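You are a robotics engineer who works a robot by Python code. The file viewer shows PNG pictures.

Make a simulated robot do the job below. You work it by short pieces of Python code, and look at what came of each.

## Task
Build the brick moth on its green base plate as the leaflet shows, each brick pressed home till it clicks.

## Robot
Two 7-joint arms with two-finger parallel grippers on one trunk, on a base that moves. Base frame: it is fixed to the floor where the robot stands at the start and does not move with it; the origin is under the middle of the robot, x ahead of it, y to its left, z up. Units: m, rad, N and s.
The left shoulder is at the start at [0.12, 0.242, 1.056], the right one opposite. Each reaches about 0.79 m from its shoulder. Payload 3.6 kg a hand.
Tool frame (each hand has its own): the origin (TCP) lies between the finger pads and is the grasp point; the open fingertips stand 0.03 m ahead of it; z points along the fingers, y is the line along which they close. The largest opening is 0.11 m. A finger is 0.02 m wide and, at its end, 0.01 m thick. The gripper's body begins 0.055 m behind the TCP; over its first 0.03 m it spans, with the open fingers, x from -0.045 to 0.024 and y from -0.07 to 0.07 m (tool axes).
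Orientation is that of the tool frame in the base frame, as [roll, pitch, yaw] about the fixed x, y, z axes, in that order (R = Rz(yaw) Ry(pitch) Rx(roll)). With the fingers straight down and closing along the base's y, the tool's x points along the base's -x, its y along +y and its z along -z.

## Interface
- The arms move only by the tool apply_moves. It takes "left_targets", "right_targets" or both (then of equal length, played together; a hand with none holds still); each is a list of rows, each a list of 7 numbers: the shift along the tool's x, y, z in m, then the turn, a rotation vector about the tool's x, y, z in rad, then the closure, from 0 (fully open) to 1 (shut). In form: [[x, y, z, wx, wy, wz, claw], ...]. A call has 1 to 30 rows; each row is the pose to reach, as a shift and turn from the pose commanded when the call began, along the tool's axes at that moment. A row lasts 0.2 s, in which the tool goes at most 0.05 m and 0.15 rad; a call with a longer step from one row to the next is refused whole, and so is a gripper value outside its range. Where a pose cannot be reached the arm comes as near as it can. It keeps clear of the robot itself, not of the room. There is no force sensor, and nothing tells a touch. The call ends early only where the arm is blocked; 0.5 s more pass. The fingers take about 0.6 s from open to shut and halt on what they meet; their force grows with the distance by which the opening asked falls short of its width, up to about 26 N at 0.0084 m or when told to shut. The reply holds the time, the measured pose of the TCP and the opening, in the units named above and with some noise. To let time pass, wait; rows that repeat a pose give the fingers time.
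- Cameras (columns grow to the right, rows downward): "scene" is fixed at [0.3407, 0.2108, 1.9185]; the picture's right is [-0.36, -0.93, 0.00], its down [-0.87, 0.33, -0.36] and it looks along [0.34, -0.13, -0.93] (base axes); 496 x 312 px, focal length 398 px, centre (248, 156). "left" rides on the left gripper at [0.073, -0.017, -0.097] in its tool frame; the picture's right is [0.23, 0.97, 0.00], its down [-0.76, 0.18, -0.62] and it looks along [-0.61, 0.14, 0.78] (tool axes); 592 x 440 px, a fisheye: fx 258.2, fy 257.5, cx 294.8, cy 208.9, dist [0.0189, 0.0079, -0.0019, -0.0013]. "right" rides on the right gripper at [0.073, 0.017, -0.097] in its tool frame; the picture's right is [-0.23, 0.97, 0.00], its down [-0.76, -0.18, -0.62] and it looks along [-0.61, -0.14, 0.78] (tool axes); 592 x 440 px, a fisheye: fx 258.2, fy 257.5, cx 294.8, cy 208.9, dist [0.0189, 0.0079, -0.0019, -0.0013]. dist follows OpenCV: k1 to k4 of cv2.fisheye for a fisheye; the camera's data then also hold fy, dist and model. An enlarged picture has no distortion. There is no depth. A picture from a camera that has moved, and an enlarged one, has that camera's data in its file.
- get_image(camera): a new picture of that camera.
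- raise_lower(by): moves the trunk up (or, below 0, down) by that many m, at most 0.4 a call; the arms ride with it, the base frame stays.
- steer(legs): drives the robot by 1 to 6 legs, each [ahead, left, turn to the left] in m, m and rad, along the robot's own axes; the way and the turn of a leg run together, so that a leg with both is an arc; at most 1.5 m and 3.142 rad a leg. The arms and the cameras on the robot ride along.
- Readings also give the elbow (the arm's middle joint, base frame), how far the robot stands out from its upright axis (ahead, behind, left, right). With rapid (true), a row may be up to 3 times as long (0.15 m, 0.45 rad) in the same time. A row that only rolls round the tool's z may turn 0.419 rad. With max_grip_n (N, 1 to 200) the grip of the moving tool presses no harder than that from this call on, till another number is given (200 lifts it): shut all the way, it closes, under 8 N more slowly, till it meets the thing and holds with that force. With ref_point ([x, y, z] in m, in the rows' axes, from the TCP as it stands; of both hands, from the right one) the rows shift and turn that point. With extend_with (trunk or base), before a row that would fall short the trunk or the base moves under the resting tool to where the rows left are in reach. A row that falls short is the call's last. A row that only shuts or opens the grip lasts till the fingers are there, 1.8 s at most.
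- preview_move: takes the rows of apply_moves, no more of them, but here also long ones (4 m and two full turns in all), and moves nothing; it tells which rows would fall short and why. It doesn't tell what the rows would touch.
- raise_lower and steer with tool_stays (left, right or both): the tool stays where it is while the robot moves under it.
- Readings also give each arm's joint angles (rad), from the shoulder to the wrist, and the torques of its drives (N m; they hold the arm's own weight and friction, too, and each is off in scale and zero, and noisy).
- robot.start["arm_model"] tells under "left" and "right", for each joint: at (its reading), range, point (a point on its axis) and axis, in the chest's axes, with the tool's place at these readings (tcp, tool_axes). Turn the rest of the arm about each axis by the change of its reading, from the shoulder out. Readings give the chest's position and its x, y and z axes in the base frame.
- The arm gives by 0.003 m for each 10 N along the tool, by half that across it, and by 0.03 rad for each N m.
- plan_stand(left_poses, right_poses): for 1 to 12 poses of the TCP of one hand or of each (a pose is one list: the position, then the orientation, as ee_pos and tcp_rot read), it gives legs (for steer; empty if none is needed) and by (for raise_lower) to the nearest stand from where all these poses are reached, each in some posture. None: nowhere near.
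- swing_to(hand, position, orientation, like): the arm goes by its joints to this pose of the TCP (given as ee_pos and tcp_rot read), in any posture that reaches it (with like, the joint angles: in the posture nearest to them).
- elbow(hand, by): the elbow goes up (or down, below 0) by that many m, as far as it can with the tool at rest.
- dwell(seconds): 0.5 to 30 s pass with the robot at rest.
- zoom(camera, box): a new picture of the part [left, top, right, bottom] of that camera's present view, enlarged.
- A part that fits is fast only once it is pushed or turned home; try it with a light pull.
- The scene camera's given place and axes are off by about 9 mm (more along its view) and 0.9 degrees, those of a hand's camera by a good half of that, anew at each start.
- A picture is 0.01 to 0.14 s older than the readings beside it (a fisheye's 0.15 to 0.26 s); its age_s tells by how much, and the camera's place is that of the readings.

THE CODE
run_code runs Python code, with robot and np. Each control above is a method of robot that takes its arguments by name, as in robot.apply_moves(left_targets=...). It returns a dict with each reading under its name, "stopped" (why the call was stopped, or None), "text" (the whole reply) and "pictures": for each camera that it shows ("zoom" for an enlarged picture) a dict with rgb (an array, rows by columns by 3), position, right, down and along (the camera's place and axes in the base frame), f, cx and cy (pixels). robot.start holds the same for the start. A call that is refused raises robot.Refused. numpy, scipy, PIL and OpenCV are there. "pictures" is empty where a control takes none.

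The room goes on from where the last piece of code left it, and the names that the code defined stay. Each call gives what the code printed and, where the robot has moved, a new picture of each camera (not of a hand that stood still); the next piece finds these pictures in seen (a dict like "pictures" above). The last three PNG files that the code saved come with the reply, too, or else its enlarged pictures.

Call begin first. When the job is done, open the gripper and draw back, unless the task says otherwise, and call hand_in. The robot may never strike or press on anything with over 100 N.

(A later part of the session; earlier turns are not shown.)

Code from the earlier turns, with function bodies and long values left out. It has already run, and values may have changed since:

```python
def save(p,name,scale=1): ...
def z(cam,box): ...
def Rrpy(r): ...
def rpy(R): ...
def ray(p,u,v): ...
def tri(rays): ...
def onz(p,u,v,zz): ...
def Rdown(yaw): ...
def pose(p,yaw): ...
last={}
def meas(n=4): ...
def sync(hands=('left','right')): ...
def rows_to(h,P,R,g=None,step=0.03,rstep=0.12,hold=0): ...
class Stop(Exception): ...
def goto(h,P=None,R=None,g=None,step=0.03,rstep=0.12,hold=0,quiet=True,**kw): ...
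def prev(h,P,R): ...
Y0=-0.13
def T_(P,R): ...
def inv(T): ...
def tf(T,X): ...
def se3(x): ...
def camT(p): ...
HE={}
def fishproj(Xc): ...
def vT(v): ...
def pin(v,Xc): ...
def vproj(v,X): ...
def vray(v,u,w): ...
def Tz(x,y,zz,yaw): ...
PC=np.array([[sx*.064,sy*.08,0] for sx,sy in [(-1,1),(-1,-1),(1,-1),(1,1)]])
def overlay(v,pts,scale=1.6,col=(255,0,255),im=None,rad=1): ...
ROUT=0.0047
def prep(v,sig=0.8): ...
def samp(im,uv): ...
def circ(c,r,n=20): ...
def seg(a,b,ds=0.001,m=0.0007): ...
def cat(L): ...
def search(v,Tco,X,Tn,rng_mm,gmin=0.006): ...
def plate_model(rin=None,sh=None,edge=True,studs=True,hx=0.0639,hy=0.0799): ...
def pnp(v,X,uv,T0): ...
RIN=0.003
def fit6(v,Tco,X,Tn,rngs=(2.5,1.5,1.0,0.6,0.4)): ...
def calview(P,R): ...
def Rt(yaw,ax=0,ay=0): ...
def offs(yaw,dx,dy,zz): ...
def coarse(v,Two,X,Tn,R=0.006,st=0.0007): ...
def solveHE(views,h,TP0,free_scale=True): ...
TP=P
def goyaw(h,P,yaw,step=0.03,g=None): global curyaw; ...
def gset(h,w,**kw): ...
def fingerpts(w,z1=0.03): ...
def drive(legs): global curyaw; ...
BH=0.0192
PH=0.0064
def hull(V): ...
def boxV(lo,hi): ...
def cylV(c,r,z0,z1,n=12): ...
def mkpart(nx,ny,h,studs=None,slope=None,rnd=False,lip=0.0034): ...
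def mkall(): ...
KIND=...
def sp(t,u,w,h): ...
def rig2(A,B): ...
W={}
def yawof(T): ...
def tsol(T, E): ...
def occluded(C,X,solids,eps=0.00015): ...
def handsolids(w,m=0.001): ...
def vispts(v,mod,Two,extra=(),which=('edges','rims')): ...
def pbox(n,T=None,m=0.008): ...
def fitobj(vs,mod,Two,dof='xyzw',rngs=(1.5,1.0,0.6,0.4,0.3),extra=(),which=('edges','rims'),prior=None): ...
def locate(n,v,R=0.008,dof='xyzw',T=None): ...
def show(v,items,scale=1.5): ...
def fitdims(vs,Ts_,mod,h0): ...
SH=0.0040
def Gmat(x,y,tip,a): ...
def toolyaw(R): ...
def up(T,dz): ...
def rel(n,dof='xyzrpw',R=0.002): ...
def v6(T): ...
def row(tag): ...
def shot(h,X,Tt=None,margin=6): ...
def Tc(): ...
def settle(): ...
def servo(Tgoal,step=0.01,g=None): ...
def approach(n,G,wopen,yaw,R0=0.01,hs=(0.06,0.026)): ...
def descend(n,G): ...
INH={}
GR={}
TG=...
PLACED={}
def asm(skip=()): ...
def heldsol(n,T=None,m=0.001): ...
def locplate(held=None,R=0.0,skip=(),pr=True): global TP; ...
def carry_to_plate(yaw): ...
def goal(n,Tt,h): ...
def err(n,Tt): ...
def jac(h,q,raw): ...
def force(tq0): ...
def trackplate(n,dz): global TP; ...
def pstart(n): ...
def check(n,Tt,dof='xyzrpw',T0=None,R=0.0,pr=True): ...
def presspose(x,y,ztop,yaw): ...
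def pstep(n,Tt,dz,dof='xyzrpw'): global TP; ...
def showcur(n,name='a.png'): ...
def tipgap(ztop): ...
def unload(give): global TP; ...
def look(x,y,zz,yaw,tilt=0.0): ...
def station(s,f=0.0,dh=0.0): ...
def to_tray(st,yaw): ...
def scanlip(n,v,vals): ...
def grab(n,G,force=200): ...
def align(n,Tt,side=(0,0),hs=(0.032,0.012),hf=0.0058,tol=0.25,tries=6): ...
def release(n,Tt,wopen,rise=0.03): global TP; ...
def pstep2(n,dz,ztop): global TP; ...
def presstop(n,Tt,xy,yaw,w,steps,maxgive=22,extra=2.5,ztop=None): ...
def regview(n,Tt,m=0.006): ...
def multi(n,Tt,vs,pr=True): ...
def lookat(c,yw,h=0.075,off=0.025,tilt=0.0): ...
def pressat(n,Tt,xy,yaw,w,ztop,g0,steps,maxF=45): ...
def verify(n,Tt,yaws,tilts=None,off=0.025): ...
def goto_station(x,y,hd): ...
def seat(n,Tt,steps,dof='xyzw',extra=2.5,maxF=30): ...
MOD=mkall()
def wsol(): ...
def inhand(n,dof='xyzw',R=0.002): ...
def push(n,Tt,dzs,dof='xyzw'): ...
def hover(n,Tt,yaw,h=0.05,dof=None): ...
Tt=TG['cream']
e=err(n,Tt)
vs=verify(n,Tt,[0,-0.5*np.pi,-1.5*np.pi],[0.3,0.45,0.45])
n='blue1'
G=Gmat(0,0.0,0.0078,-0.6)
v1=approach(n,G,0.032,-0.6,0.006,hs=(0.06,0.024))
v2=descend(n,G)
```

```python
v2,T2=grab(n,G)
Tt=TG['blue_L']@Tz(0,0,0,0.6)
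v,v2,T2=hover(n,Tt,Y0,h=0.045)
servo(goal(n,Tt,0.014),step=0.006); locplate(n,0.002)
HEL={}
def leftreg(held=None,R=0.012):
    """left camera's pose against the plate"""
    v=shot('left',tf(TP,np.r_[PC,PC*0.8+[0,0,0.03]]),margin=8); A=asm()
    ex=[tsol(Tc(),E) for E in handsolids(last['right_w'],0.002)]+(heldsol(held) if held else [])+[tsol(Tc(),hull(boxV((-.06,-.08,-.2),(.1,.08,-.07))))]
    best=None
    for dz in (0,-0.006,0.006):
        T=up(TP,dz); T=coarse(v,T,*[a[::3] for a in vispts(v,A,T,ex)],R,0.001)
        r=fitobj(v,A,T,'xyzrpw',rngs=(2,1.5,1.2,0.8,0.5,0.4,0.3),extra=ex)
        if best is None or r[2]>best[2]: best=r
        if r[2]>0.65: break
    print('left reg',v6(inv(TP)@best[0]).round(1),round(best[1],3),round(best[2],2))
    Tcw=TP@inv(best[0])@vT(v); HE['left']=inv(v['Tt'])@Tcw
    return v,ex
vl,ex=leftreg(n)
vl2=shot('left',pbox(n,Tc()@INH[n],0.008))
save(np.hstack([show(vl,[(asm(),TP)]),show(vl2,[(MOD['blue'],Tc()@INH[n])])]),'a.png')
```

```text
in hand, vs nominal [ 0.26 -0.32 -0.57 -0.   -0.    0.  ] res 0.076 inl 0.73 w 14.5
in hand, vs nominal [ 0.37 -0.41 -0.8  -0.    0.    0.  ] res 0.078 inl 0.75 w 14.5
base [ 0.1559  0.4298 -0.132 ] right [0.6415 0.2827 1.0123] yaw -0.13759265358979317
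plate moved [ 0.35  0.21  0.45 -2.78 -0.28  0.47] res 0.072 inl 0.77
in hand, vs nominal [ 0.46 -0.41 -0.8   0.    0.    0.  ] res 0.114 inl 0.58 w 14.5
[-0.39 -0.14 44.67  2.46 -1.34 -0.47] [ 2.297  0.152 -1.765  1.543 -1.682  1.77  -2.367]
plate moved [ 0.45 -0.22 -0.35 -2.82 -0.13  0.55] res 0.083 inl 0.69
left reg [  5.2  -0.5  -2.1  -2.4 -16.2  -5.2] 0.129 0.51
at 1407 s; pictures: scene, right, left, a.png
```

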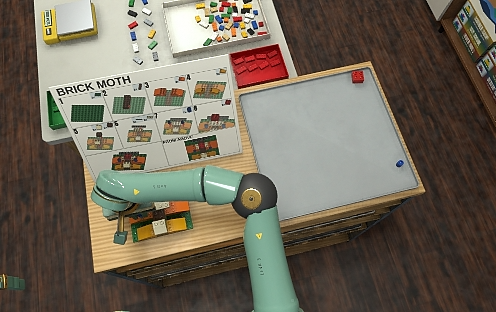

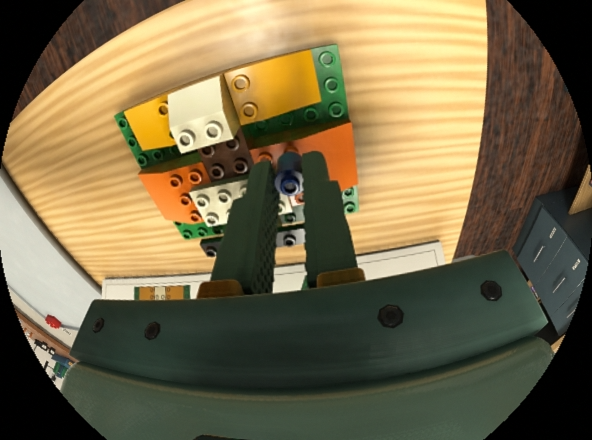

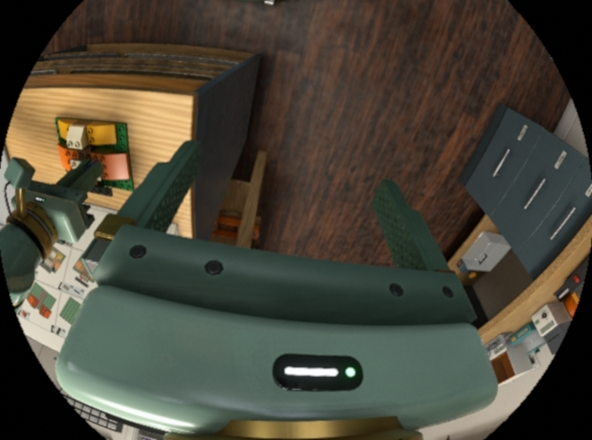

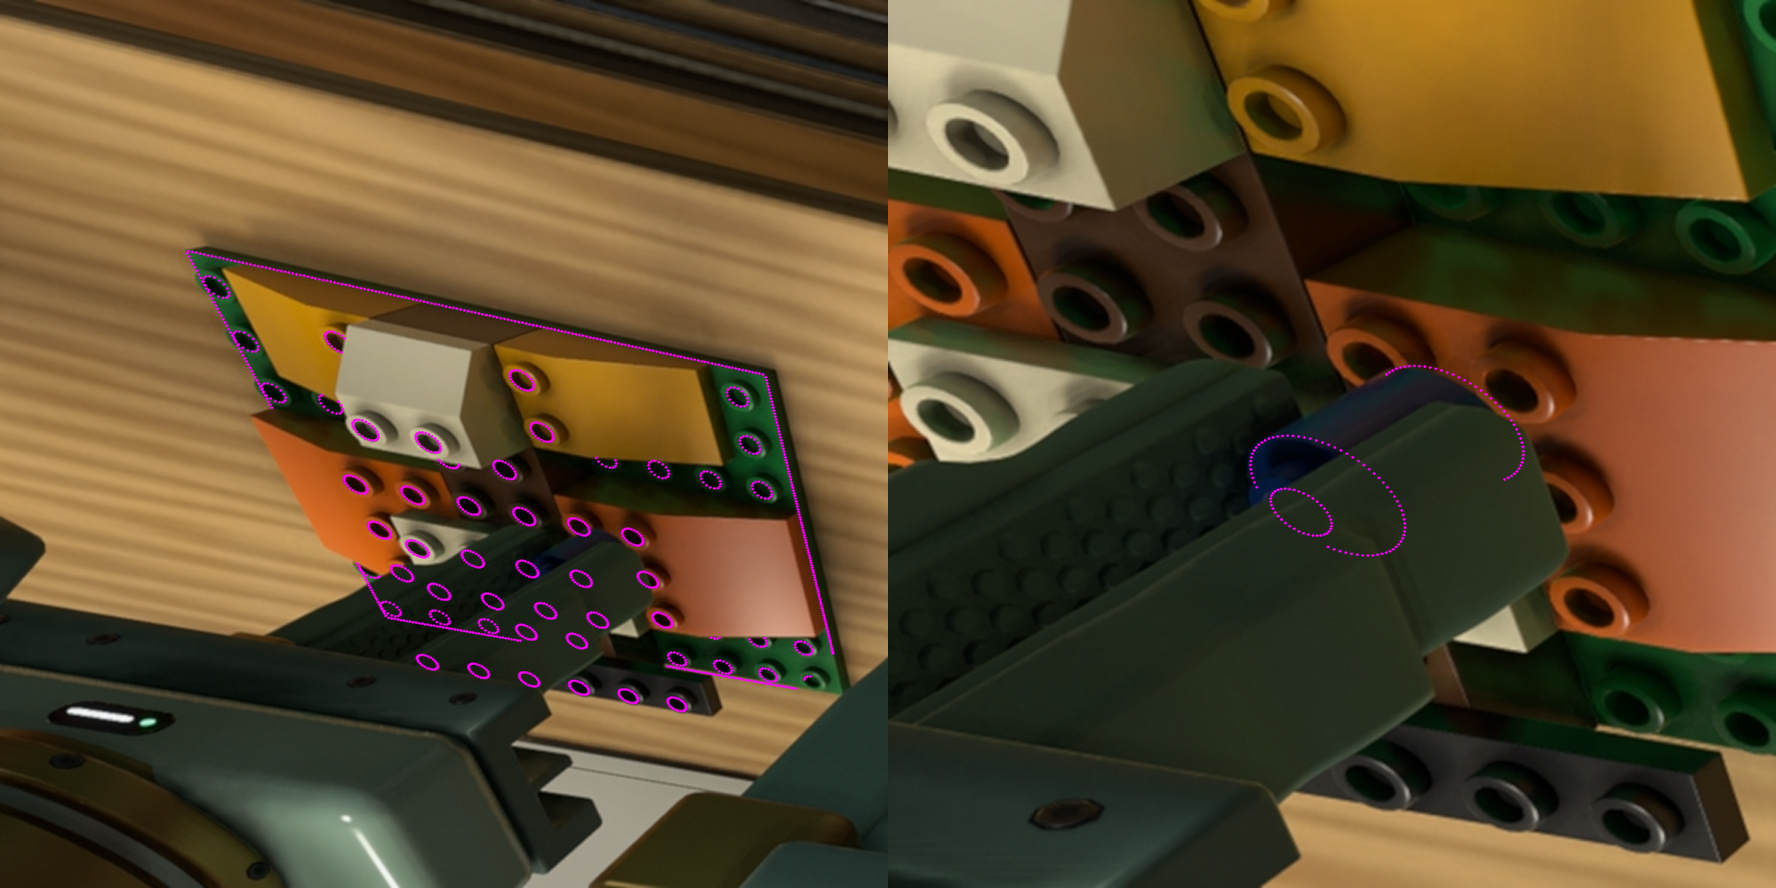

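```python
T=Tc()@INH[n]; vr2=shot('right',pbox(n,T,0.005))
exf=[tsol(Tc(),E) for E in handsolids(last['right_w'],0.0005)]+wsol()
Tj,e_,fr=fitobj([vr2,vl2,vl2],MOD['blue'],T,'xyz',rngs=(0.8,0.6,0.4,0.3),extra=exf)
print(v6(GR[n]@inv(Tc())@Tj).round(2),e_,fr)
Tr,e_,fr=fitobj([vr2],MOD['blue'],T,'xyz',rngs=(0.8,0.6,0.4,0.3),extra=exf)
print(v6(GR[n]@inv(Tc())@Tr).round(2),e_,fr)
c=vproj(vl2,tf(Tj,[[0,0,0.01]]))[0].astype(int)
im=overlay(vl2,vproj(vl2,tf(Tj,vispts(vl2,MOD['blue'],Tj,exf)[0])),3,rad=1)
im=np.clip(im.astype(float)*1.8,0,255).astype(np.uint8)
save(np.hstack([im[c[1]*3-444:c[1]*3+444,c[0]*3-444:c[0]*3+444],show(vr2,[(MOD['blue'],Tj)])]),'a.png')
```

```text
[0.   0.22 0.88 0.   0.   0.  ] 0.07429113675656417 0.6938775510204082
[ 0.44 -0.42 -0.79  0.    0.    0.  ] 0.11587956774399989 0.5752212389380531
at 1407 s; pictures: a.png
```

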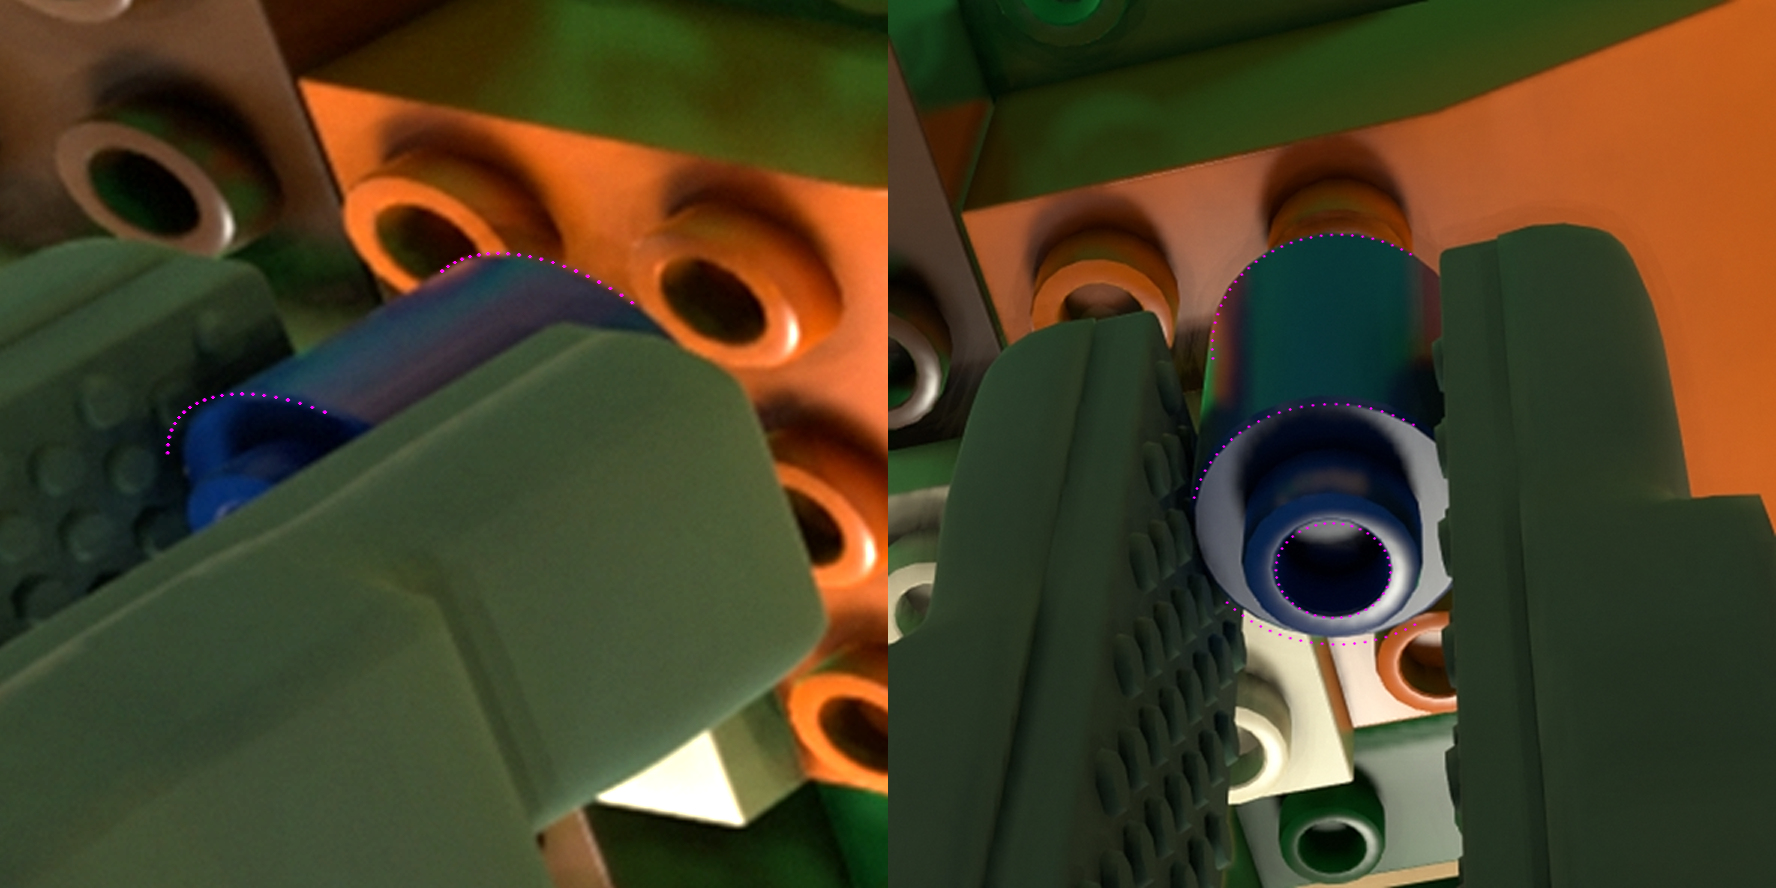

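```python
def bluemod(r,h=BH):
    m=dict(MOD['blue']); m['edges']=cat([circ((0,0,h),r,80),circ((0,0,0),r,80)]); m['rims']=circ((0,0,h+SH),RIN,40)
    m['solids']=[hull(cylV((0,0),r,0,h,24)),hull(cylV((0,0),ROUT,h,h+SH-0.0003,24))]; return m
for r in (0.0077,0.0076,0.0075,0.0074,0.0073):
    m=bluemod(r); out=[]
    for vs_ in ([vr2],[vr2,vl2]):
        b=max([fitobj(vs_,m,up(T,dz),'xyz',rngs=(0.8,0.6,0.4,0.3),extra=exf) for dz in (0,0.0005,0.001)],key=lambda r:r[2])
        out.append('%s %.3f %.2f'%(v6(GR[n]@inv(Tc())@b[0])[:3].round(2),b[1],b[2]))
    print(r,out)
for h in (0.0190,0.0188,0.0186):
    m=bluemod(0.0076,h); b=fitobj([vr2,vl2],m,T,'xyz',rngs=(0.8,0.6,0.4,0.3),extra=exf); print(h,v6(GR[n]@inv(Tc())@b[0])[:3].round(2),b[1:])
b=fitobj([vr2,vl2],bluemod(0.0076),T,'xyzrp',rngs=(0.8,0.6,0.4,0.3),extra=exf); print(v6(GR[n]@inv(Tc())@b[0]).round(2),b[1:])
b=fitobj([vr2,vl2],bluemod(0.0077),T,'xyzrp',rngs=(0.8,0.6,0.4,0.3),extra=exf); print(v6(GR[n]@inv(Tc())@b[0]).round(2),b[1:])
Tj=b[0]
im=overlay(vl2,vproj(vl2,tf(Tj,vispts(vl2,MOD['blue'],Tj,exf)[0])),3,rad=1)
im=np.clip(im.astype(float)*1.8,0,255).astype(np.uint8)
save(np.hstack([im[c[1]*3-444:c[1]*3+444,c[0]*3-444:c[0]*3+444],show(vr2,[(MOD['blue'],Tj)])]),'a.png')
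```

```text
0.0077 ['[-0.11  0.22  0.93] 0.058 0.79', '[-0.    0.18  0.79] 0.081 0.77']
0.0076 ['[-0.24  0.45  1.24] 0.060 0.81', '[-0.1   0.34  0.96] 0.067 0.74']
0.0075 ['[-0.44  0.68  1.64] 0.048 0.86', '[-0.2   0.42  1.  ] 0.061 0.81']
0.0074 ['[-0.62  0.87  1.92] 0.047 0.94', '[-0.3   0.47  1.06] 0.058 0.78']
0.0073 ['[-0.99  1.27  2.74] 0.038 0.96', '[-0.41  0.5   1.05] 0.096 0.63']
0.019 [-0.09  0.35  1.02] (np.float64(0.09347620844437032), np.float64(0.6858974358974359))
0.0188 [-0.11  0.34  0.98] (np.float64(0.10559379839060397), np.float64(0.6050955414012739))
0.0186 [-0.16  0.4   1.1 ] (np.float64(0.09511064222107682), np.float64(0.6794871794871795))
[ 0.04 -0.11 -0.09  0.68 12.65 -0.01] (np.float64(0.0567911349174168), np.float64(0.7354838709677419))
[ 0.11 -0.17 -0.02 -0.4  11.93  0.  ] (np.float64(0.06873652615731857), np.float64(0.6558441558441559))
at 1407 s; pictures: a.png
```

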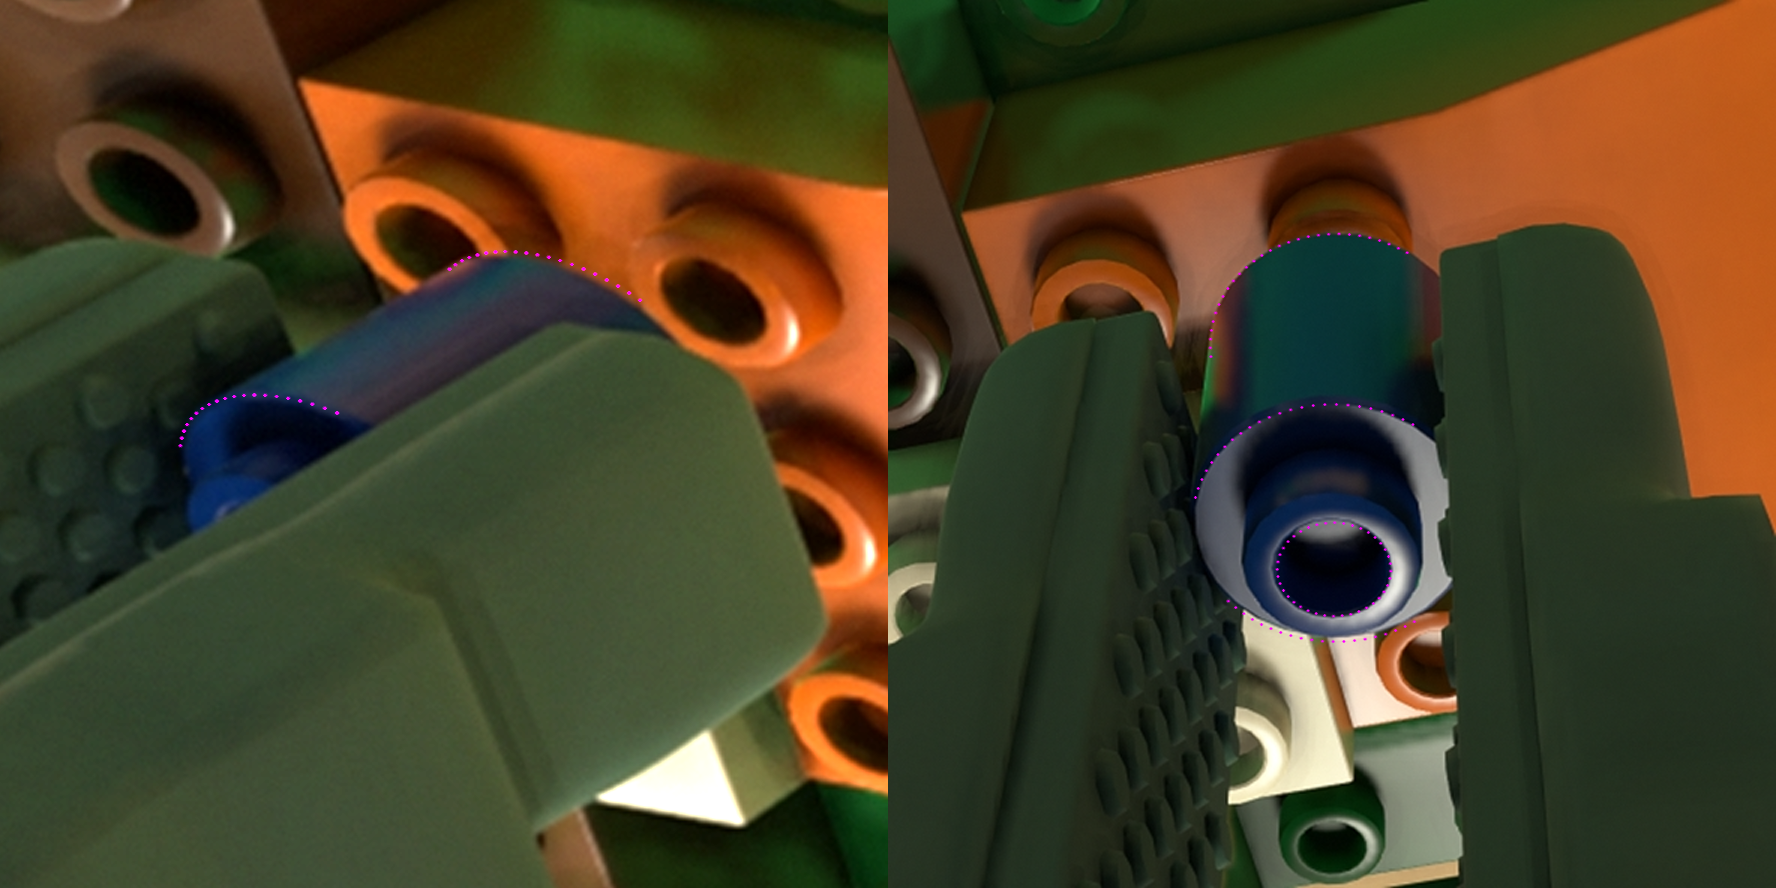

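```python
MOD['blue']=bluemod(0.0075)
for dz in (0,0.0007,0.0014):
    b=fitobj([vr2,vl2],MOD['blue'],up(T,dz),'xyzrp',rngs=(0.8,0.6,0.4,0.3),extra=exf); print(v6(GR[n]@inv(Tc())@b[0]).round(2),b[1:])
INH[n]=inv(GR[n])@se3(np.array([-0.15,0.3,0.7,0,0,0])*1e-3)
v2,T2=inhand(n,'xy',R=0)
e=align(n,Tt,(0,0),hs=(),hf=0.006,tol=0.2)
pstart(n)
v,v2,T=push(n,Tt,[1.5,1.5,1.5],'xy')
save(np.hstack([show(v,[(asm(),TP)]),show(v2,[(MOD[KIND[n]],T)])]),'a.png')
```

```text
[-0.25  0.21  0.64 -1.1   9.67  0.01] (np.float64(0.05184215307611066), np.float64(0.8427672955974843))
[-0.25  0.21  0.65 -0.92  9.62  0.01] (np.float64(0.04819988470949198), np.float64(0.85))
[-0.25  0.21  0.65 -1.05  9.66  0.06] (np.float64(0.04814563618175914), np.float64(0.8427672955974843))
in hand, vs nominal [-0.13  0.29  0.7   0.    0.    0.  ] res 0.062 inl 0.84 w 14.5
near [ 0.13  0.44  8.73  2.64 -1.41 -0.43]
0.006 err [ 0.12 -0.39  5.28 -3.66 -0.54  5.03]
0.006 err [-0.2   0.41  6.44 -4.08 -0.36  5.3 ]
0.006 err [ 0.88  0.05  6.33 -3.65  0.26 -3.4 ]
0.006 err [-0.57 -0.33  5.96  9.12  0.65 -3.44]
0.006 err [ 0.25  0.24  6.18 -2.95  1.55  5.58]
0.006 err [-0.32 -0.55  5.83  3.48 -3.68 -3.14]
err [-0.25  0.22  4.34  3.04 -3.87 -3.6 ] slip [0.01 0.   0.  ] give 0.03 F [-0.1  0.1  0.1] inl 0.79 0.65
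err [-0.23  0.24  3.6   3.3  -3.48 -1.92] slip [0.01 0.   0.  ] give 0.78 F [-0.3 -0.1  2.6] inl 0.79 0.64
err [-0.19  0.29  3.33  1.4  -4.85 -2.74] slip [ 0.04 -0.    0.  ] give 2.06 F [ 0.6 -1.2  3.8] inl 0.79 0.64
at 1431 s; pictures: scene, right, a.png
```

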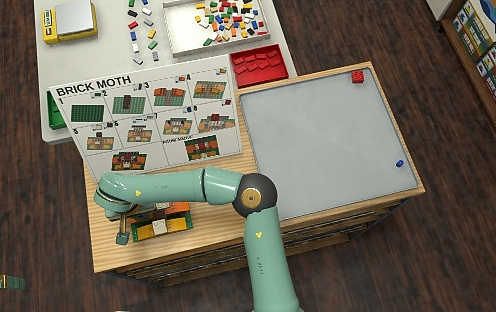

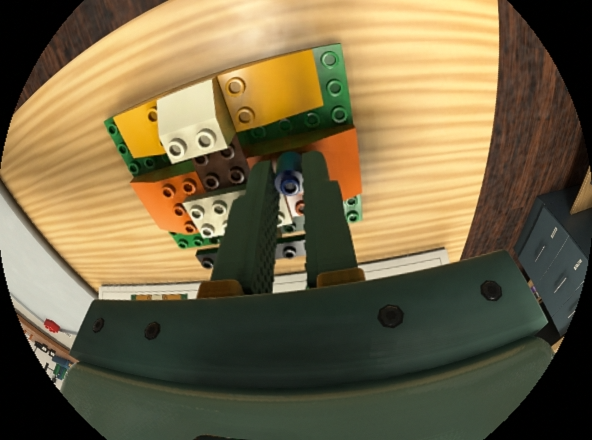

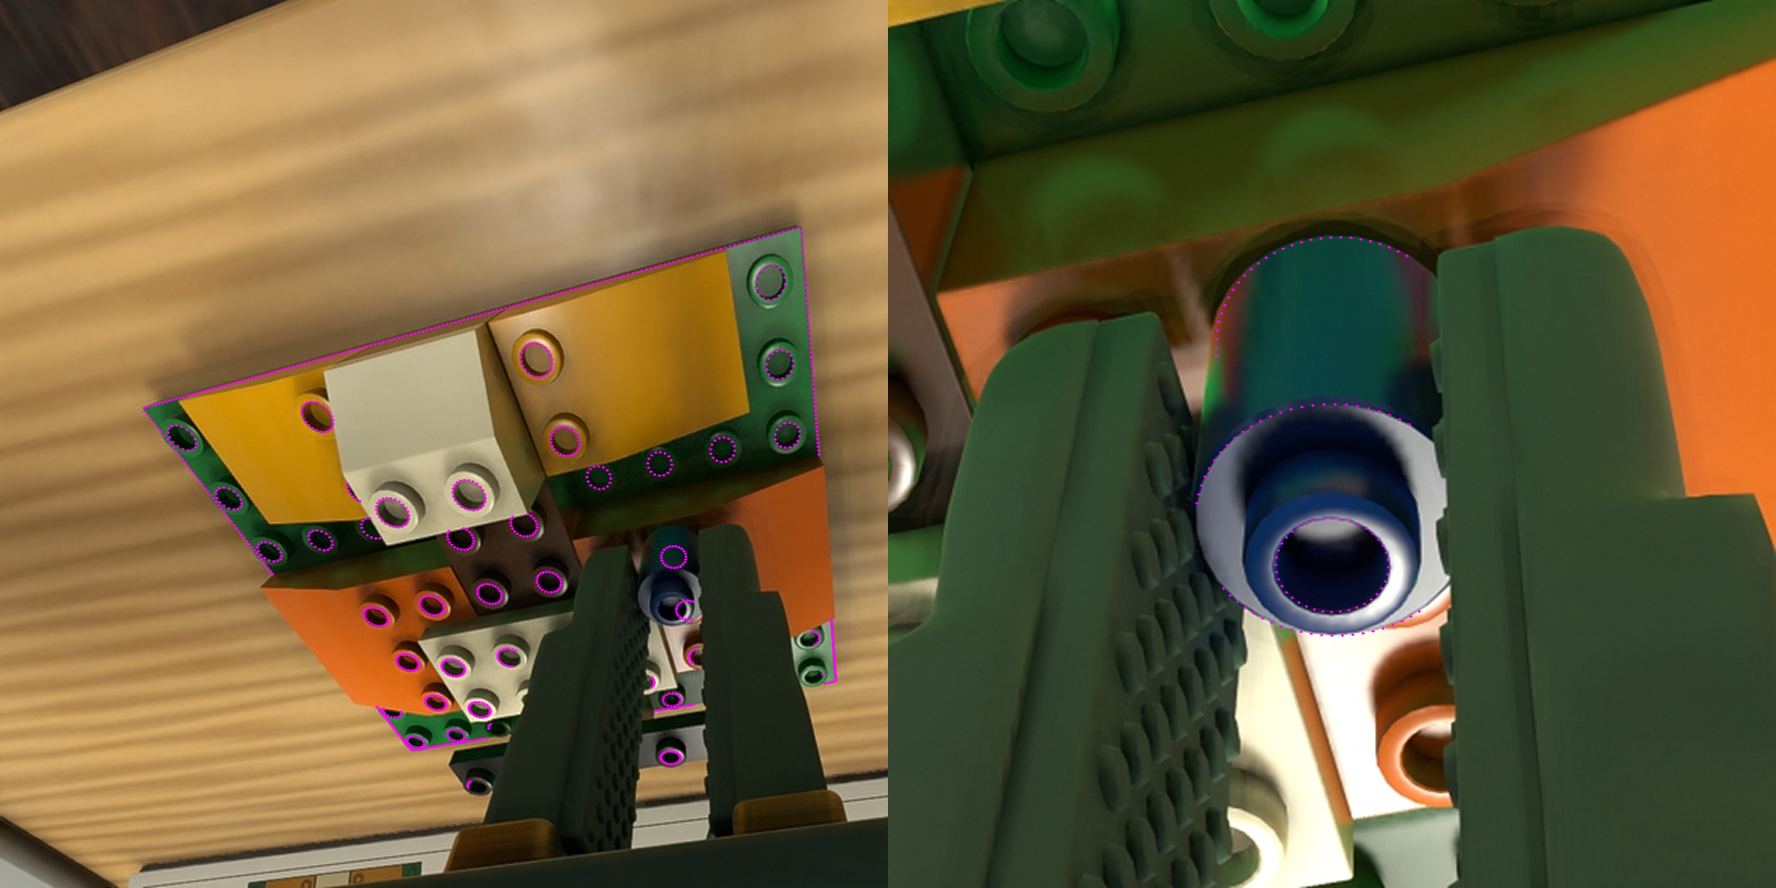

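```python
for i in range(4):
    v,v2,T=push(n,Tt,[1.2],'xy')
    if err(n,Tt)[2]<0.9: break
save(np.hstack([show(v,[(asm(),TP)]),show(v2,[(MOD[KIND[n]],T)])]),'a.png')
```

```text
err [-0.23  0.19  2.38  4.61 -5.56 -1.91] slip [ 0.04 -0.    0.  ] give 2.18 F [0.  1.5 4.3] inl 0.81 0.64
err [-0.23  0.19  0.95  4.33 -5.23 -2.07] slip [ 0.03  0.01 -0.  ] give 1.97 F [0.1 1.4 4.3] inl 0.79 0.64
err [-0.2   0.25  0.5   3.66 -4.29 -2.68] slip [0.02 0.01 0.  ] give 2.75 F [-0.9 -0.8  6.1] inl 0.81 0.63
at 1438 s; pictures: scene, a.png
```

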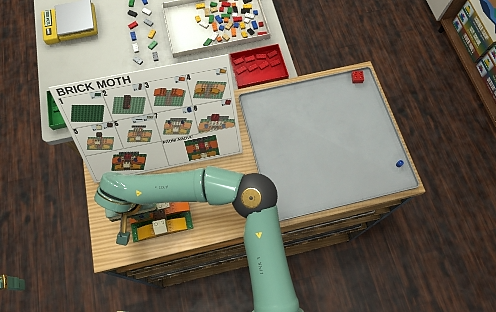

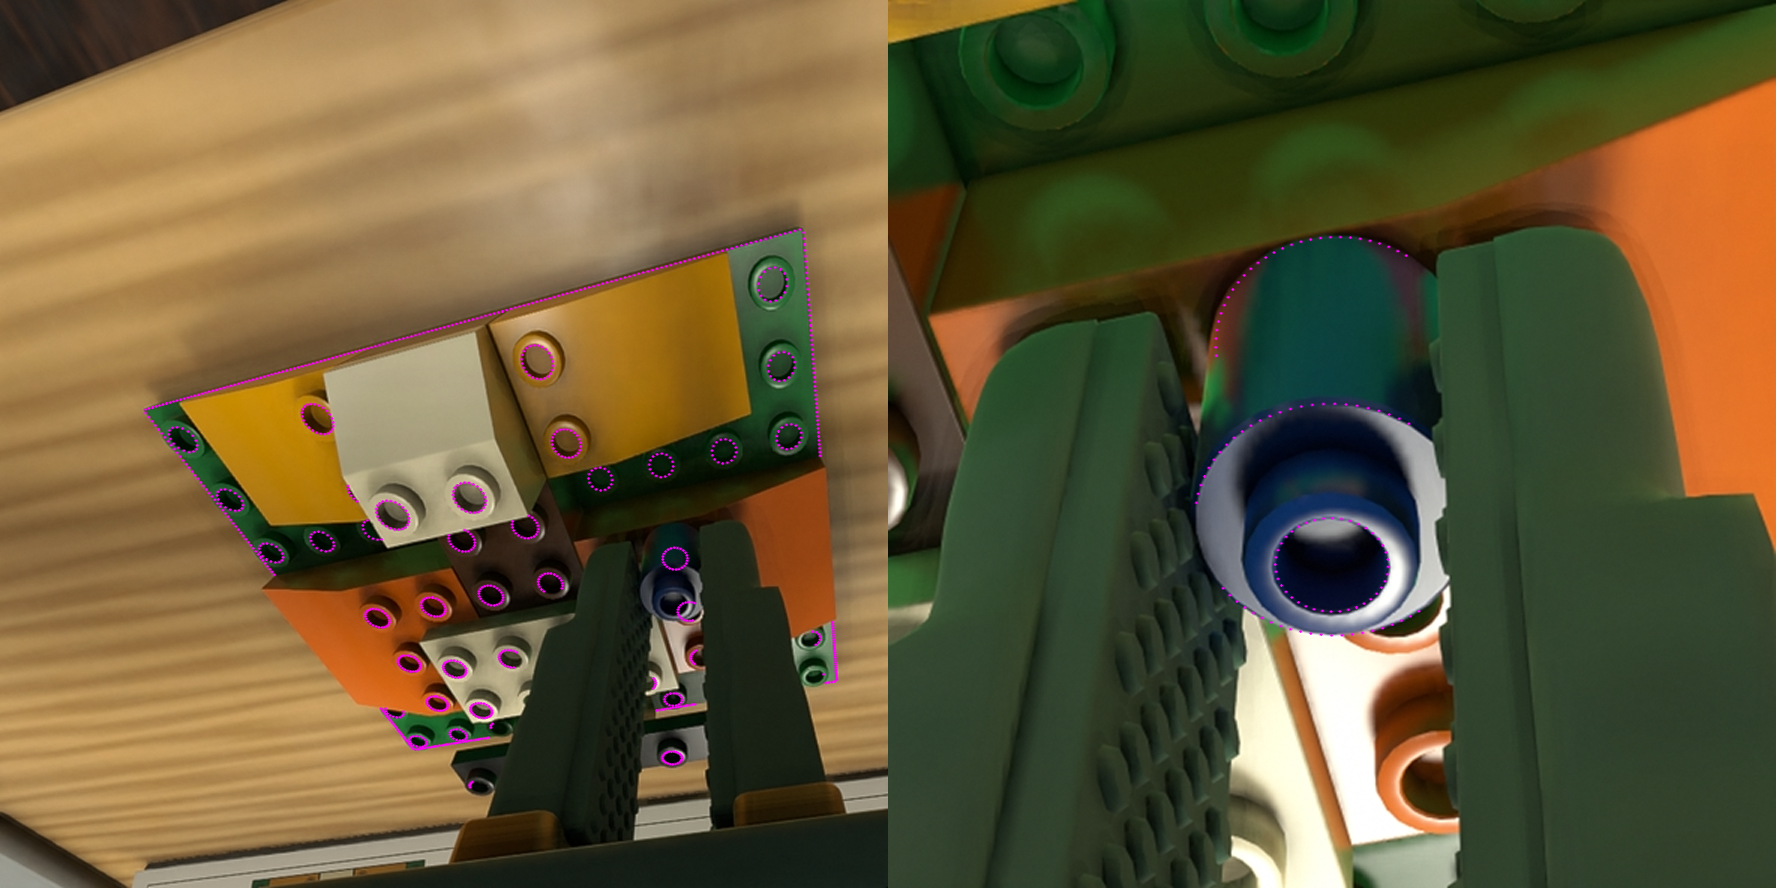

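```python
v,v2,T=push(n,Tt,[2.5],'xy')
v,v2,T=release(n,Tt,0.021,rise=0.03)
PLACED[n]=Tt
pressat(n,Tt,(-0.008,0.040),0,0.0,2*BH+SH,0.0002,[4,3,2])
vs=verify(n,Tt,[0,-0.5*np.pi,-np.pi],[0.45,0.45,0])
ex=[tsol(Tp,e) for k,Tp in PLACED.items() if k!=n for e in MOD[KIND[k]]['solids']]
for r in (0.0077,0.0076,0.0075,0.0074):
    b=fitobj(vs,bluemod(r),Tt,'xyz',rngs=(0.8,0.6,0.4,0.3),extra=ex); print(r,v6(inv(Tt)@b[0])[:3].round(2),b[1:])
save(np.hstack([vs[0]['rgb'][::-1,::-1],vs[1]['rgb'][::-1,::-1]]),'a.png',1.5)
```

```text
err [-0.19  0.27  0.45  3.39 -4.25 -2.89] slip [ 0.01  0.02 -0.  ] give 5.22 F [-0.9 -1.1 10.8] inl 0.81 0.63
plate moved [-0.46 -0.21  1.68  1.53 -1.63 -1.52] res 0.087 inl 0.7
blue1 vs target [-0.8   0.88  2.5   0.    0.    0.  ] res 0.055 inl 0.87
start [-0.2 -0.7 -2.2  1.7 -1.6  1.4]
tipgap 0.0 give 1.5 side [-0.1 -0. ] F [1. 1. 3.] inl 0.67
tipgap -0.06 give 4.5 side [-0.1 -0.1] F [ 1. -2.  9.] inl 0.66
tipgap -0.12 give 6.4 side [-0.1 -0.2] F [-0. -1. 13.] inl 0.65
blue1 multi [-0.06  0.03  0.1   0.    0.    0.  ] corner gaps (--,-+,++,+-) [0.1 0.1 0.1 0.1] res 0.08 inl 0.68
0.0077 [0.04 0.07 0.03] (np.float64(0.07460221713778117), np.float64(0.7407407407407407))
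0.0076 [0.02 0.05 0.1 ] (np.float64(0.10211182251852993), np.float64(0.6797385620915033))
0.0075 [-0.06  0.04  0.1 ] (np.float64(0.07881621481126881), np.float64(0.6840958605664488))
0.0074 [-0.02  0.04  0.06] (np.float64(0.06737504976822764), np.float64(0.6586433260393874))
at 1478 s; pictures: scene, right, b.png, a.png
```

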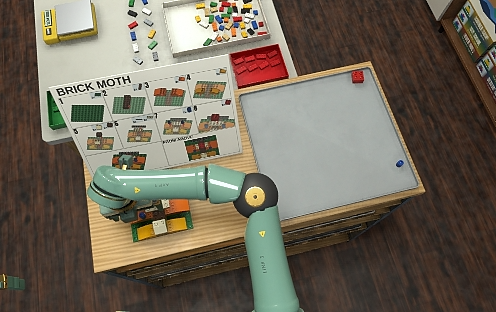

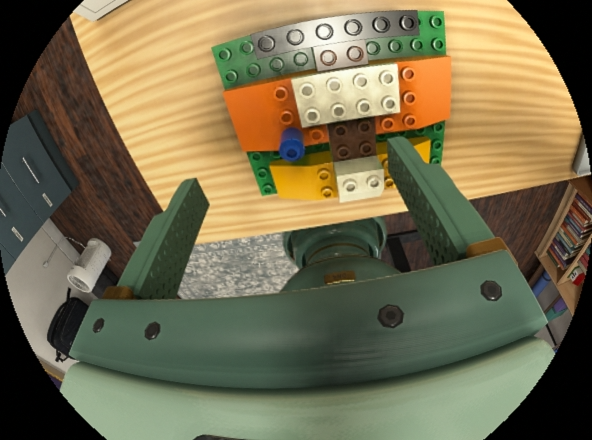

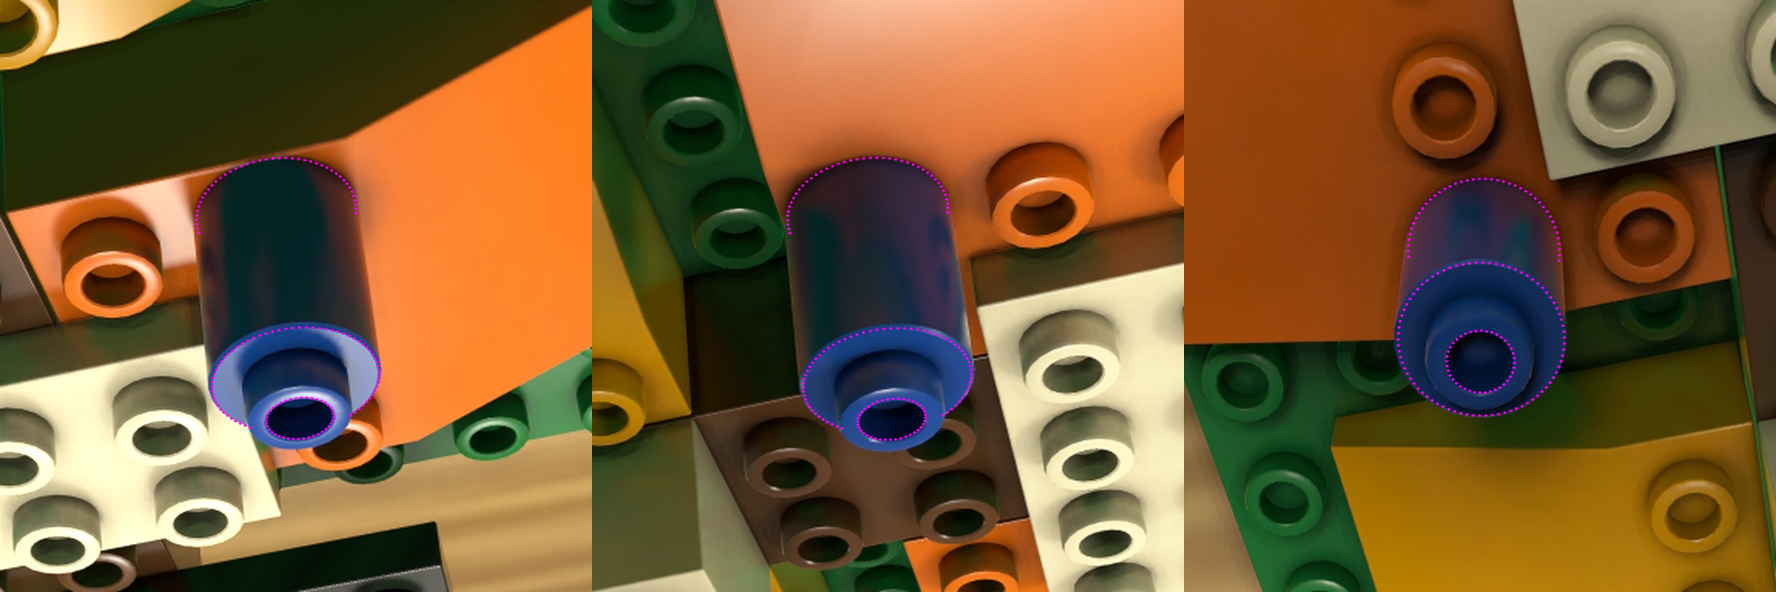

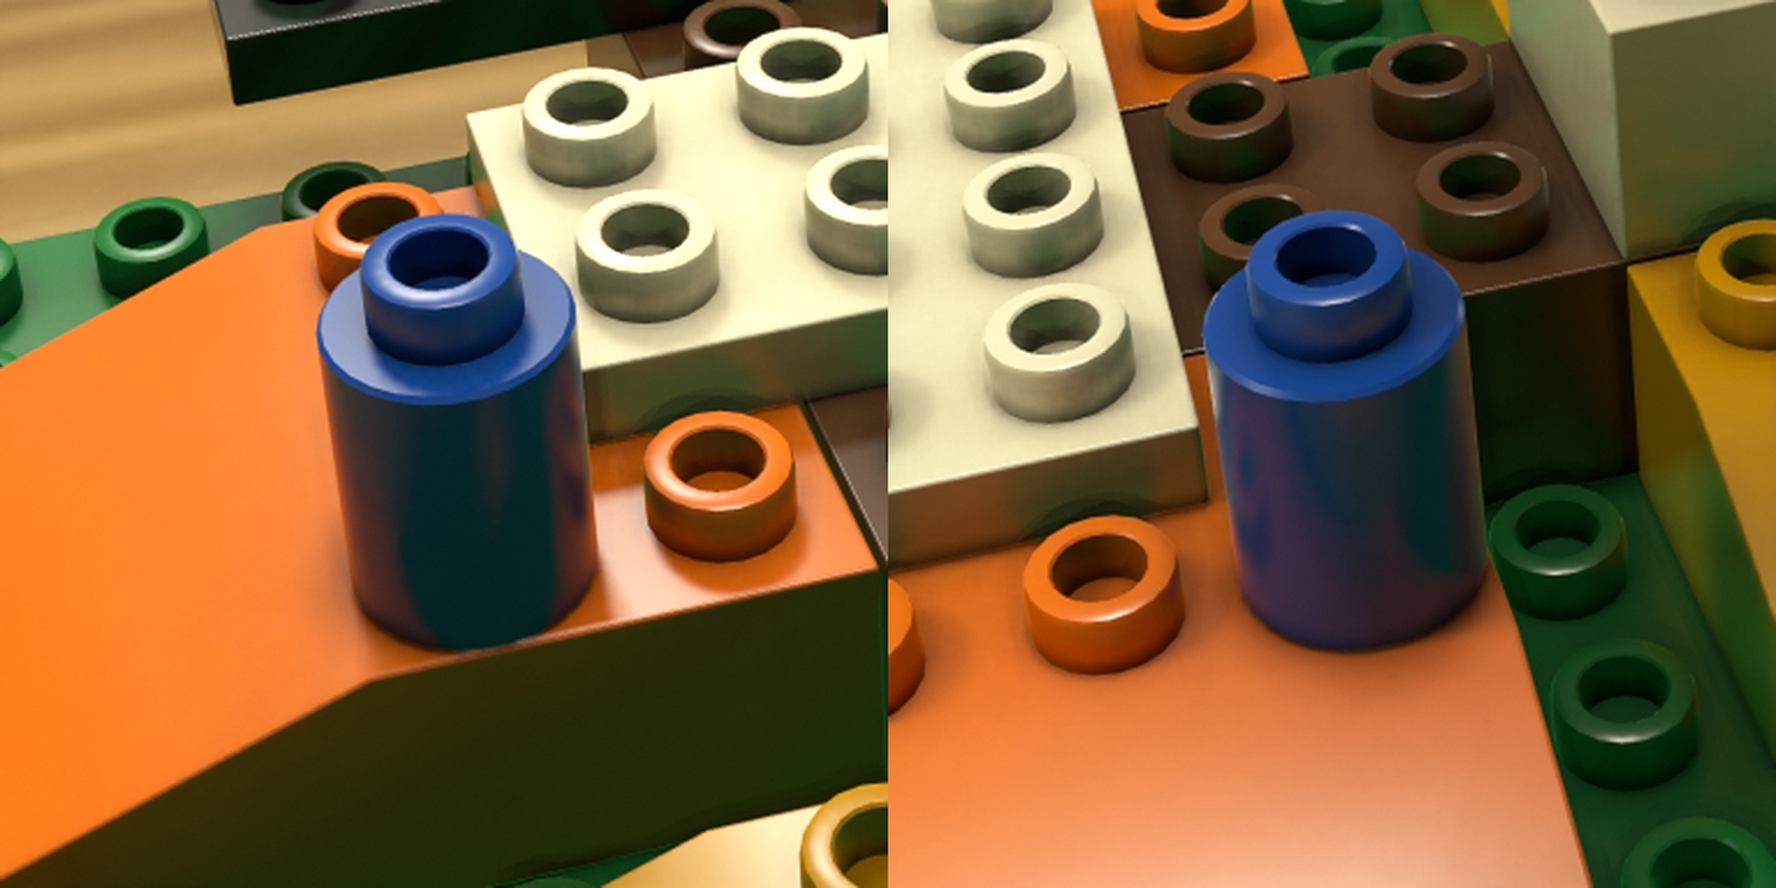

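```python
MOD['blue']=bluemod(0.0077)
n='blue2'; G=Gmat(0,0.0,0.0085,-1.70)
to_tray(station(-0.52,0.0),-1.70)
v1=approach(n,G,0.032,-1.70,0.008,hs=(0.06,0.024))
v2=descend(n,G)
for r in (0.0077,0.0076,0.0075):
    b=fitobj(v2,bluemod(r),W[n],'xyz'); print(r,b[0][:3,3]*1e3,b[1:])
save(np.hstack([show(v1,[(MOD[KIND[n]],W[n])]),show(v2,[(MOD[KIND[n]],W[n])])]),'a.png')
```

```text
base [ 0.091 -0.082 -0.13 ] right [ 0.5733 -0.2491  1.0087] yaw -1.6965926535897933
blue2 pos [ 549.2082 -328.345   864.2222] rpy [0. 0. 0.] res 0.047 inl 0.98
blue2 pos [ 549.4671 -328.1971  864.8365] rpy [0. 0. 0.] res 0.058 inl 0.97
tool off (mm) [ -0.18  -0.24 -23.39  -0.    -0.    -0.  ] q [ 2.265  0.768 -1.845  2.004 -1.852  1.766 -0.939]
blue2 pos [ 549.345  -328.9062  864.2757] rpy [0. 0. 0.] res 0.071 inl 0.86
tool off (mm, mrad) [ 0.72  0.03 -0.56 -0.    0.   -0.  ]
0.0077 [ 549.345  -328.9061  864.2757] (np.float64(0.07149030098268228), np.float64(0.8580246913580247))
0.0076 [ 549.4311 -328.5645  864.7647] (np.float64(0.08068393753833598), np.float64(0.7407407407407407))
0.0075 [ 549.5944 -328.1605  865.4445] (np.float64(0.08623070574733875), np.float64(0.6993865030674846))
at 1494 s; pictures: scene, right, left, a.png
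```

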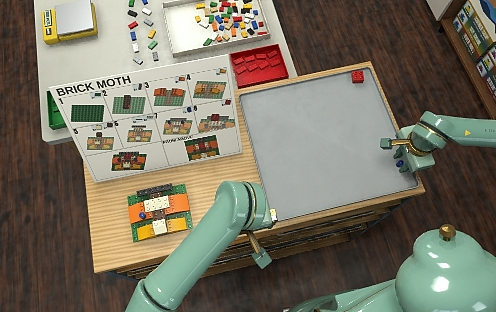

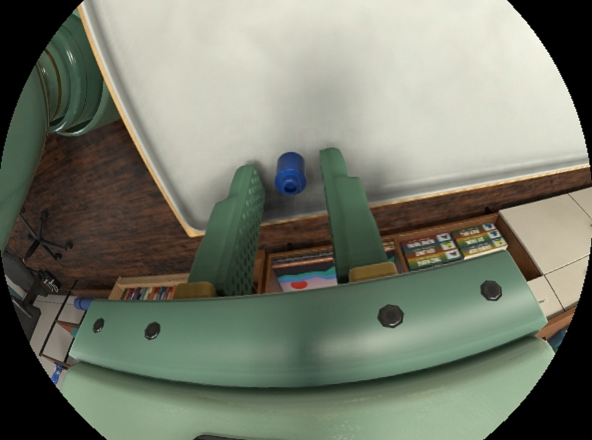

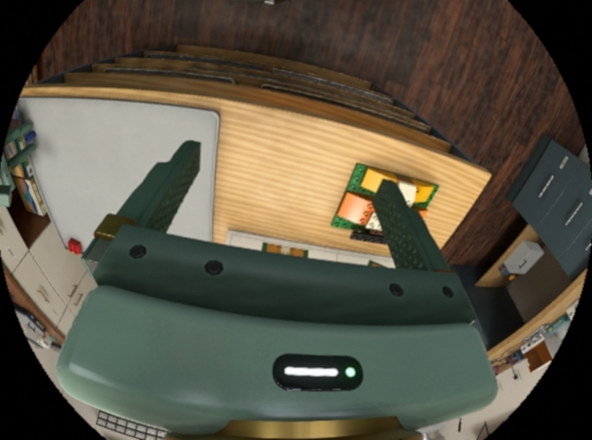

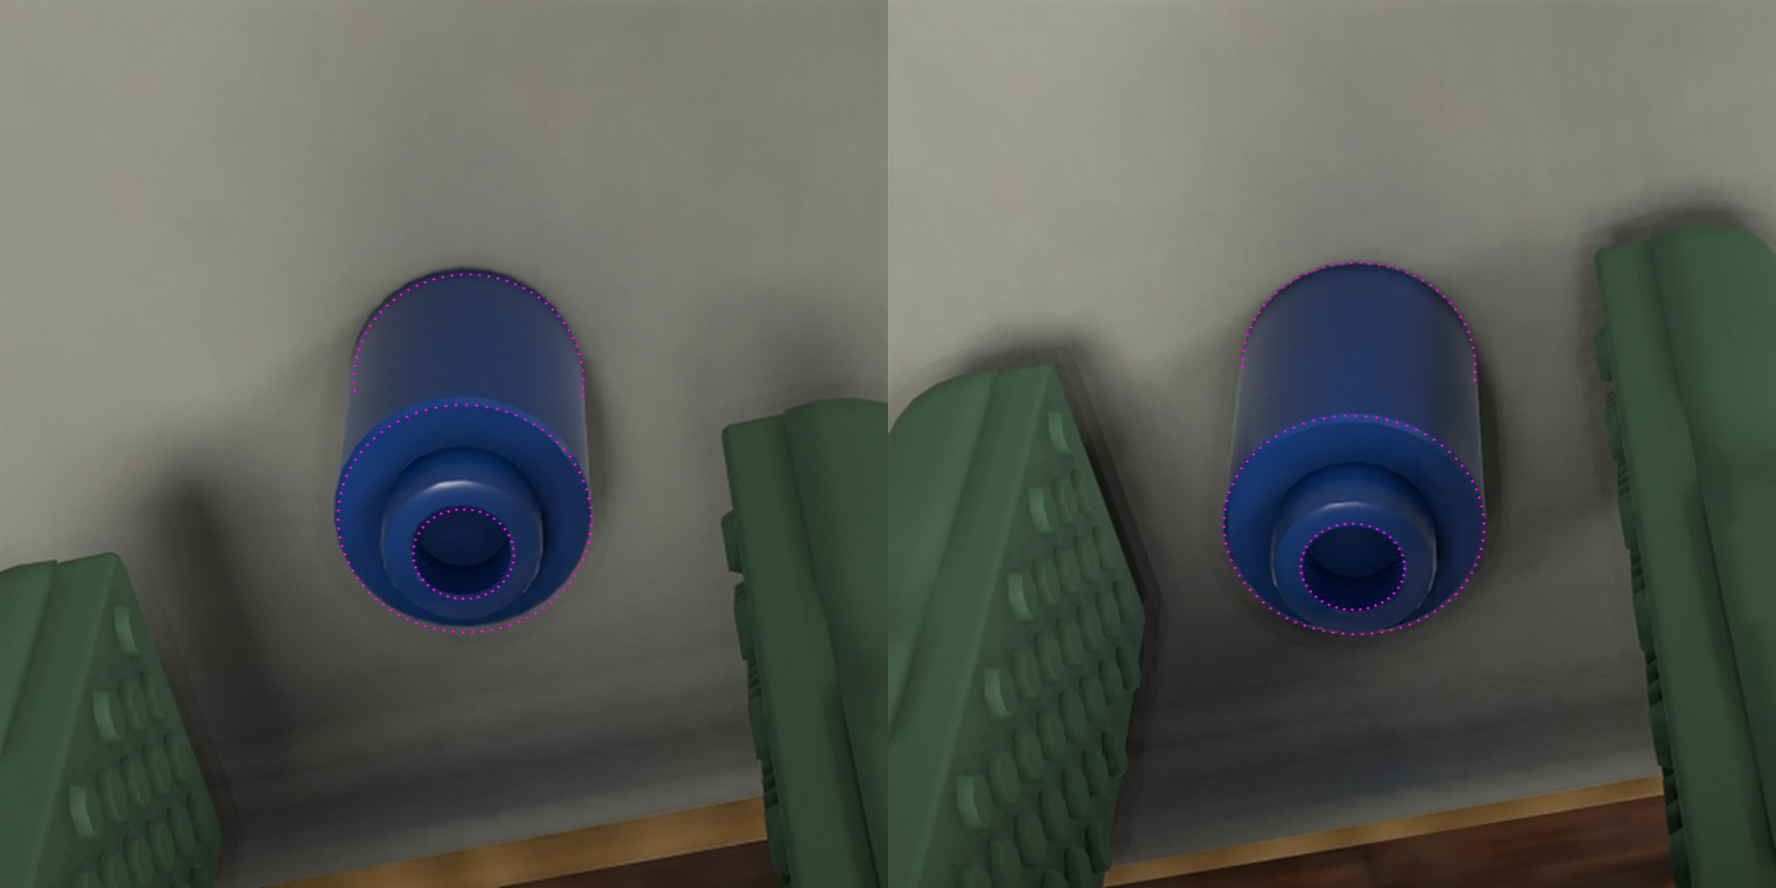

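```python
v2,T2=grab(n,G)
T=Tc()@INH[n]; C=vT(v2)[:3,3]; P=tf(T,[0,0,0.012]); d=(C-P)/(C-P)[2]*0.00095; T[:3,3]+=d; INH[n]=inv(Tc())@T
MOD['blue']=bluemod(0.00755); inhand(n,'xy',R=0)
Tt=TG['blue_R']@Tz(0,0,0,1.70)
v,v2,T2=hover(n,Tt,Y0,h=0.045)
e=align(n,Tt,(0,0),hs=(0.02,),hf=0.006,tol=0.25,tries=8)
v=locplate(n); v2,T2=inhand(n,'xy',R=0); print(err(n,Tt).round(2))
save(np.hstack([show(v,[(asm(),TP)]),show(v2,[(MOD[KIND[n]],T2)])]),'a.png')
```

```text
in hand, vs nominal [-0.16 -0.81 -0.77 -0.   -0.   -0.  ] res 0.073 inl 0.84 w 14.4
in hand, vs nominal [-0.12 -0.95 -0.72 -0.   -0.   -0.  ] res 0.065 inl 0.66 w 14.4
in hand, vs nominal [ 0.14 -0.35  0.23 -0.   -0.   -0.  ] res 0.067 inl 0.72 w 14.4
base [ 0.1571  0.4312 -0.128 ] right [0.6427 0.2839 1.0105] yaw -0.1375926535897933
plate moved [-0.81  0.63 -0.65  3.88  7.53 -1.76] res 0.059 inl 0.79
in hand, vs nominal [ 0.14 -0.48  0.23  0.   -0.   -0.  ] res 0.069 inl 0.76 w 14.4
[-0.43 -0.47 45.75 -6.96  4.82  1.76] [ 2.316  0.382 -1.785  1.731 -1.721  1.782 -2.414]
0.02 err [-0.2   0.6  19.52 -1.37 -5.93  2.4 ]
near [ 0.43 -0.16  8.97  2.88  2.66  2.73]
0.006 err [-0.96  0.28  6.44  3.58  2.98 -5.96]
0.006 err [ 0.84  0.64  6.31  1.13 -5.09  2.92]
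0.006 err [-0.56 -0.56  5.8  -6.27 -2.2   2.81]
0.006 err [ 0.57  0.49  6.2  -2.61  6.37 -5.8 ]
0.006 err [-0.03 -0.75  5.67  3.76 -5.56  3.32]
0.006 err [-0.64  0.02  6.08 -0.61  5.72  3.38]
0.006 err [ 0.   -0.58  6.47 -3.13 -2.14 -5.22]
0.006 err [-0.18  1.26  5.71  5.71 -5.22  3.37]
plate moved [ 0.01 -0.01  0.03 -0.17 -0.1  -0.07] res 0.075 inl 0.75
in hand, vs nominal [ 0.14 -0.46  0.23 -0.   -0.   -0.  ] res 0.09 inl 0.72 w 14.4
[-0.17  1.28  5.68  5.79 -5.41  3.45]
at 1531 s; pictures: scene, right, left, a.png
```

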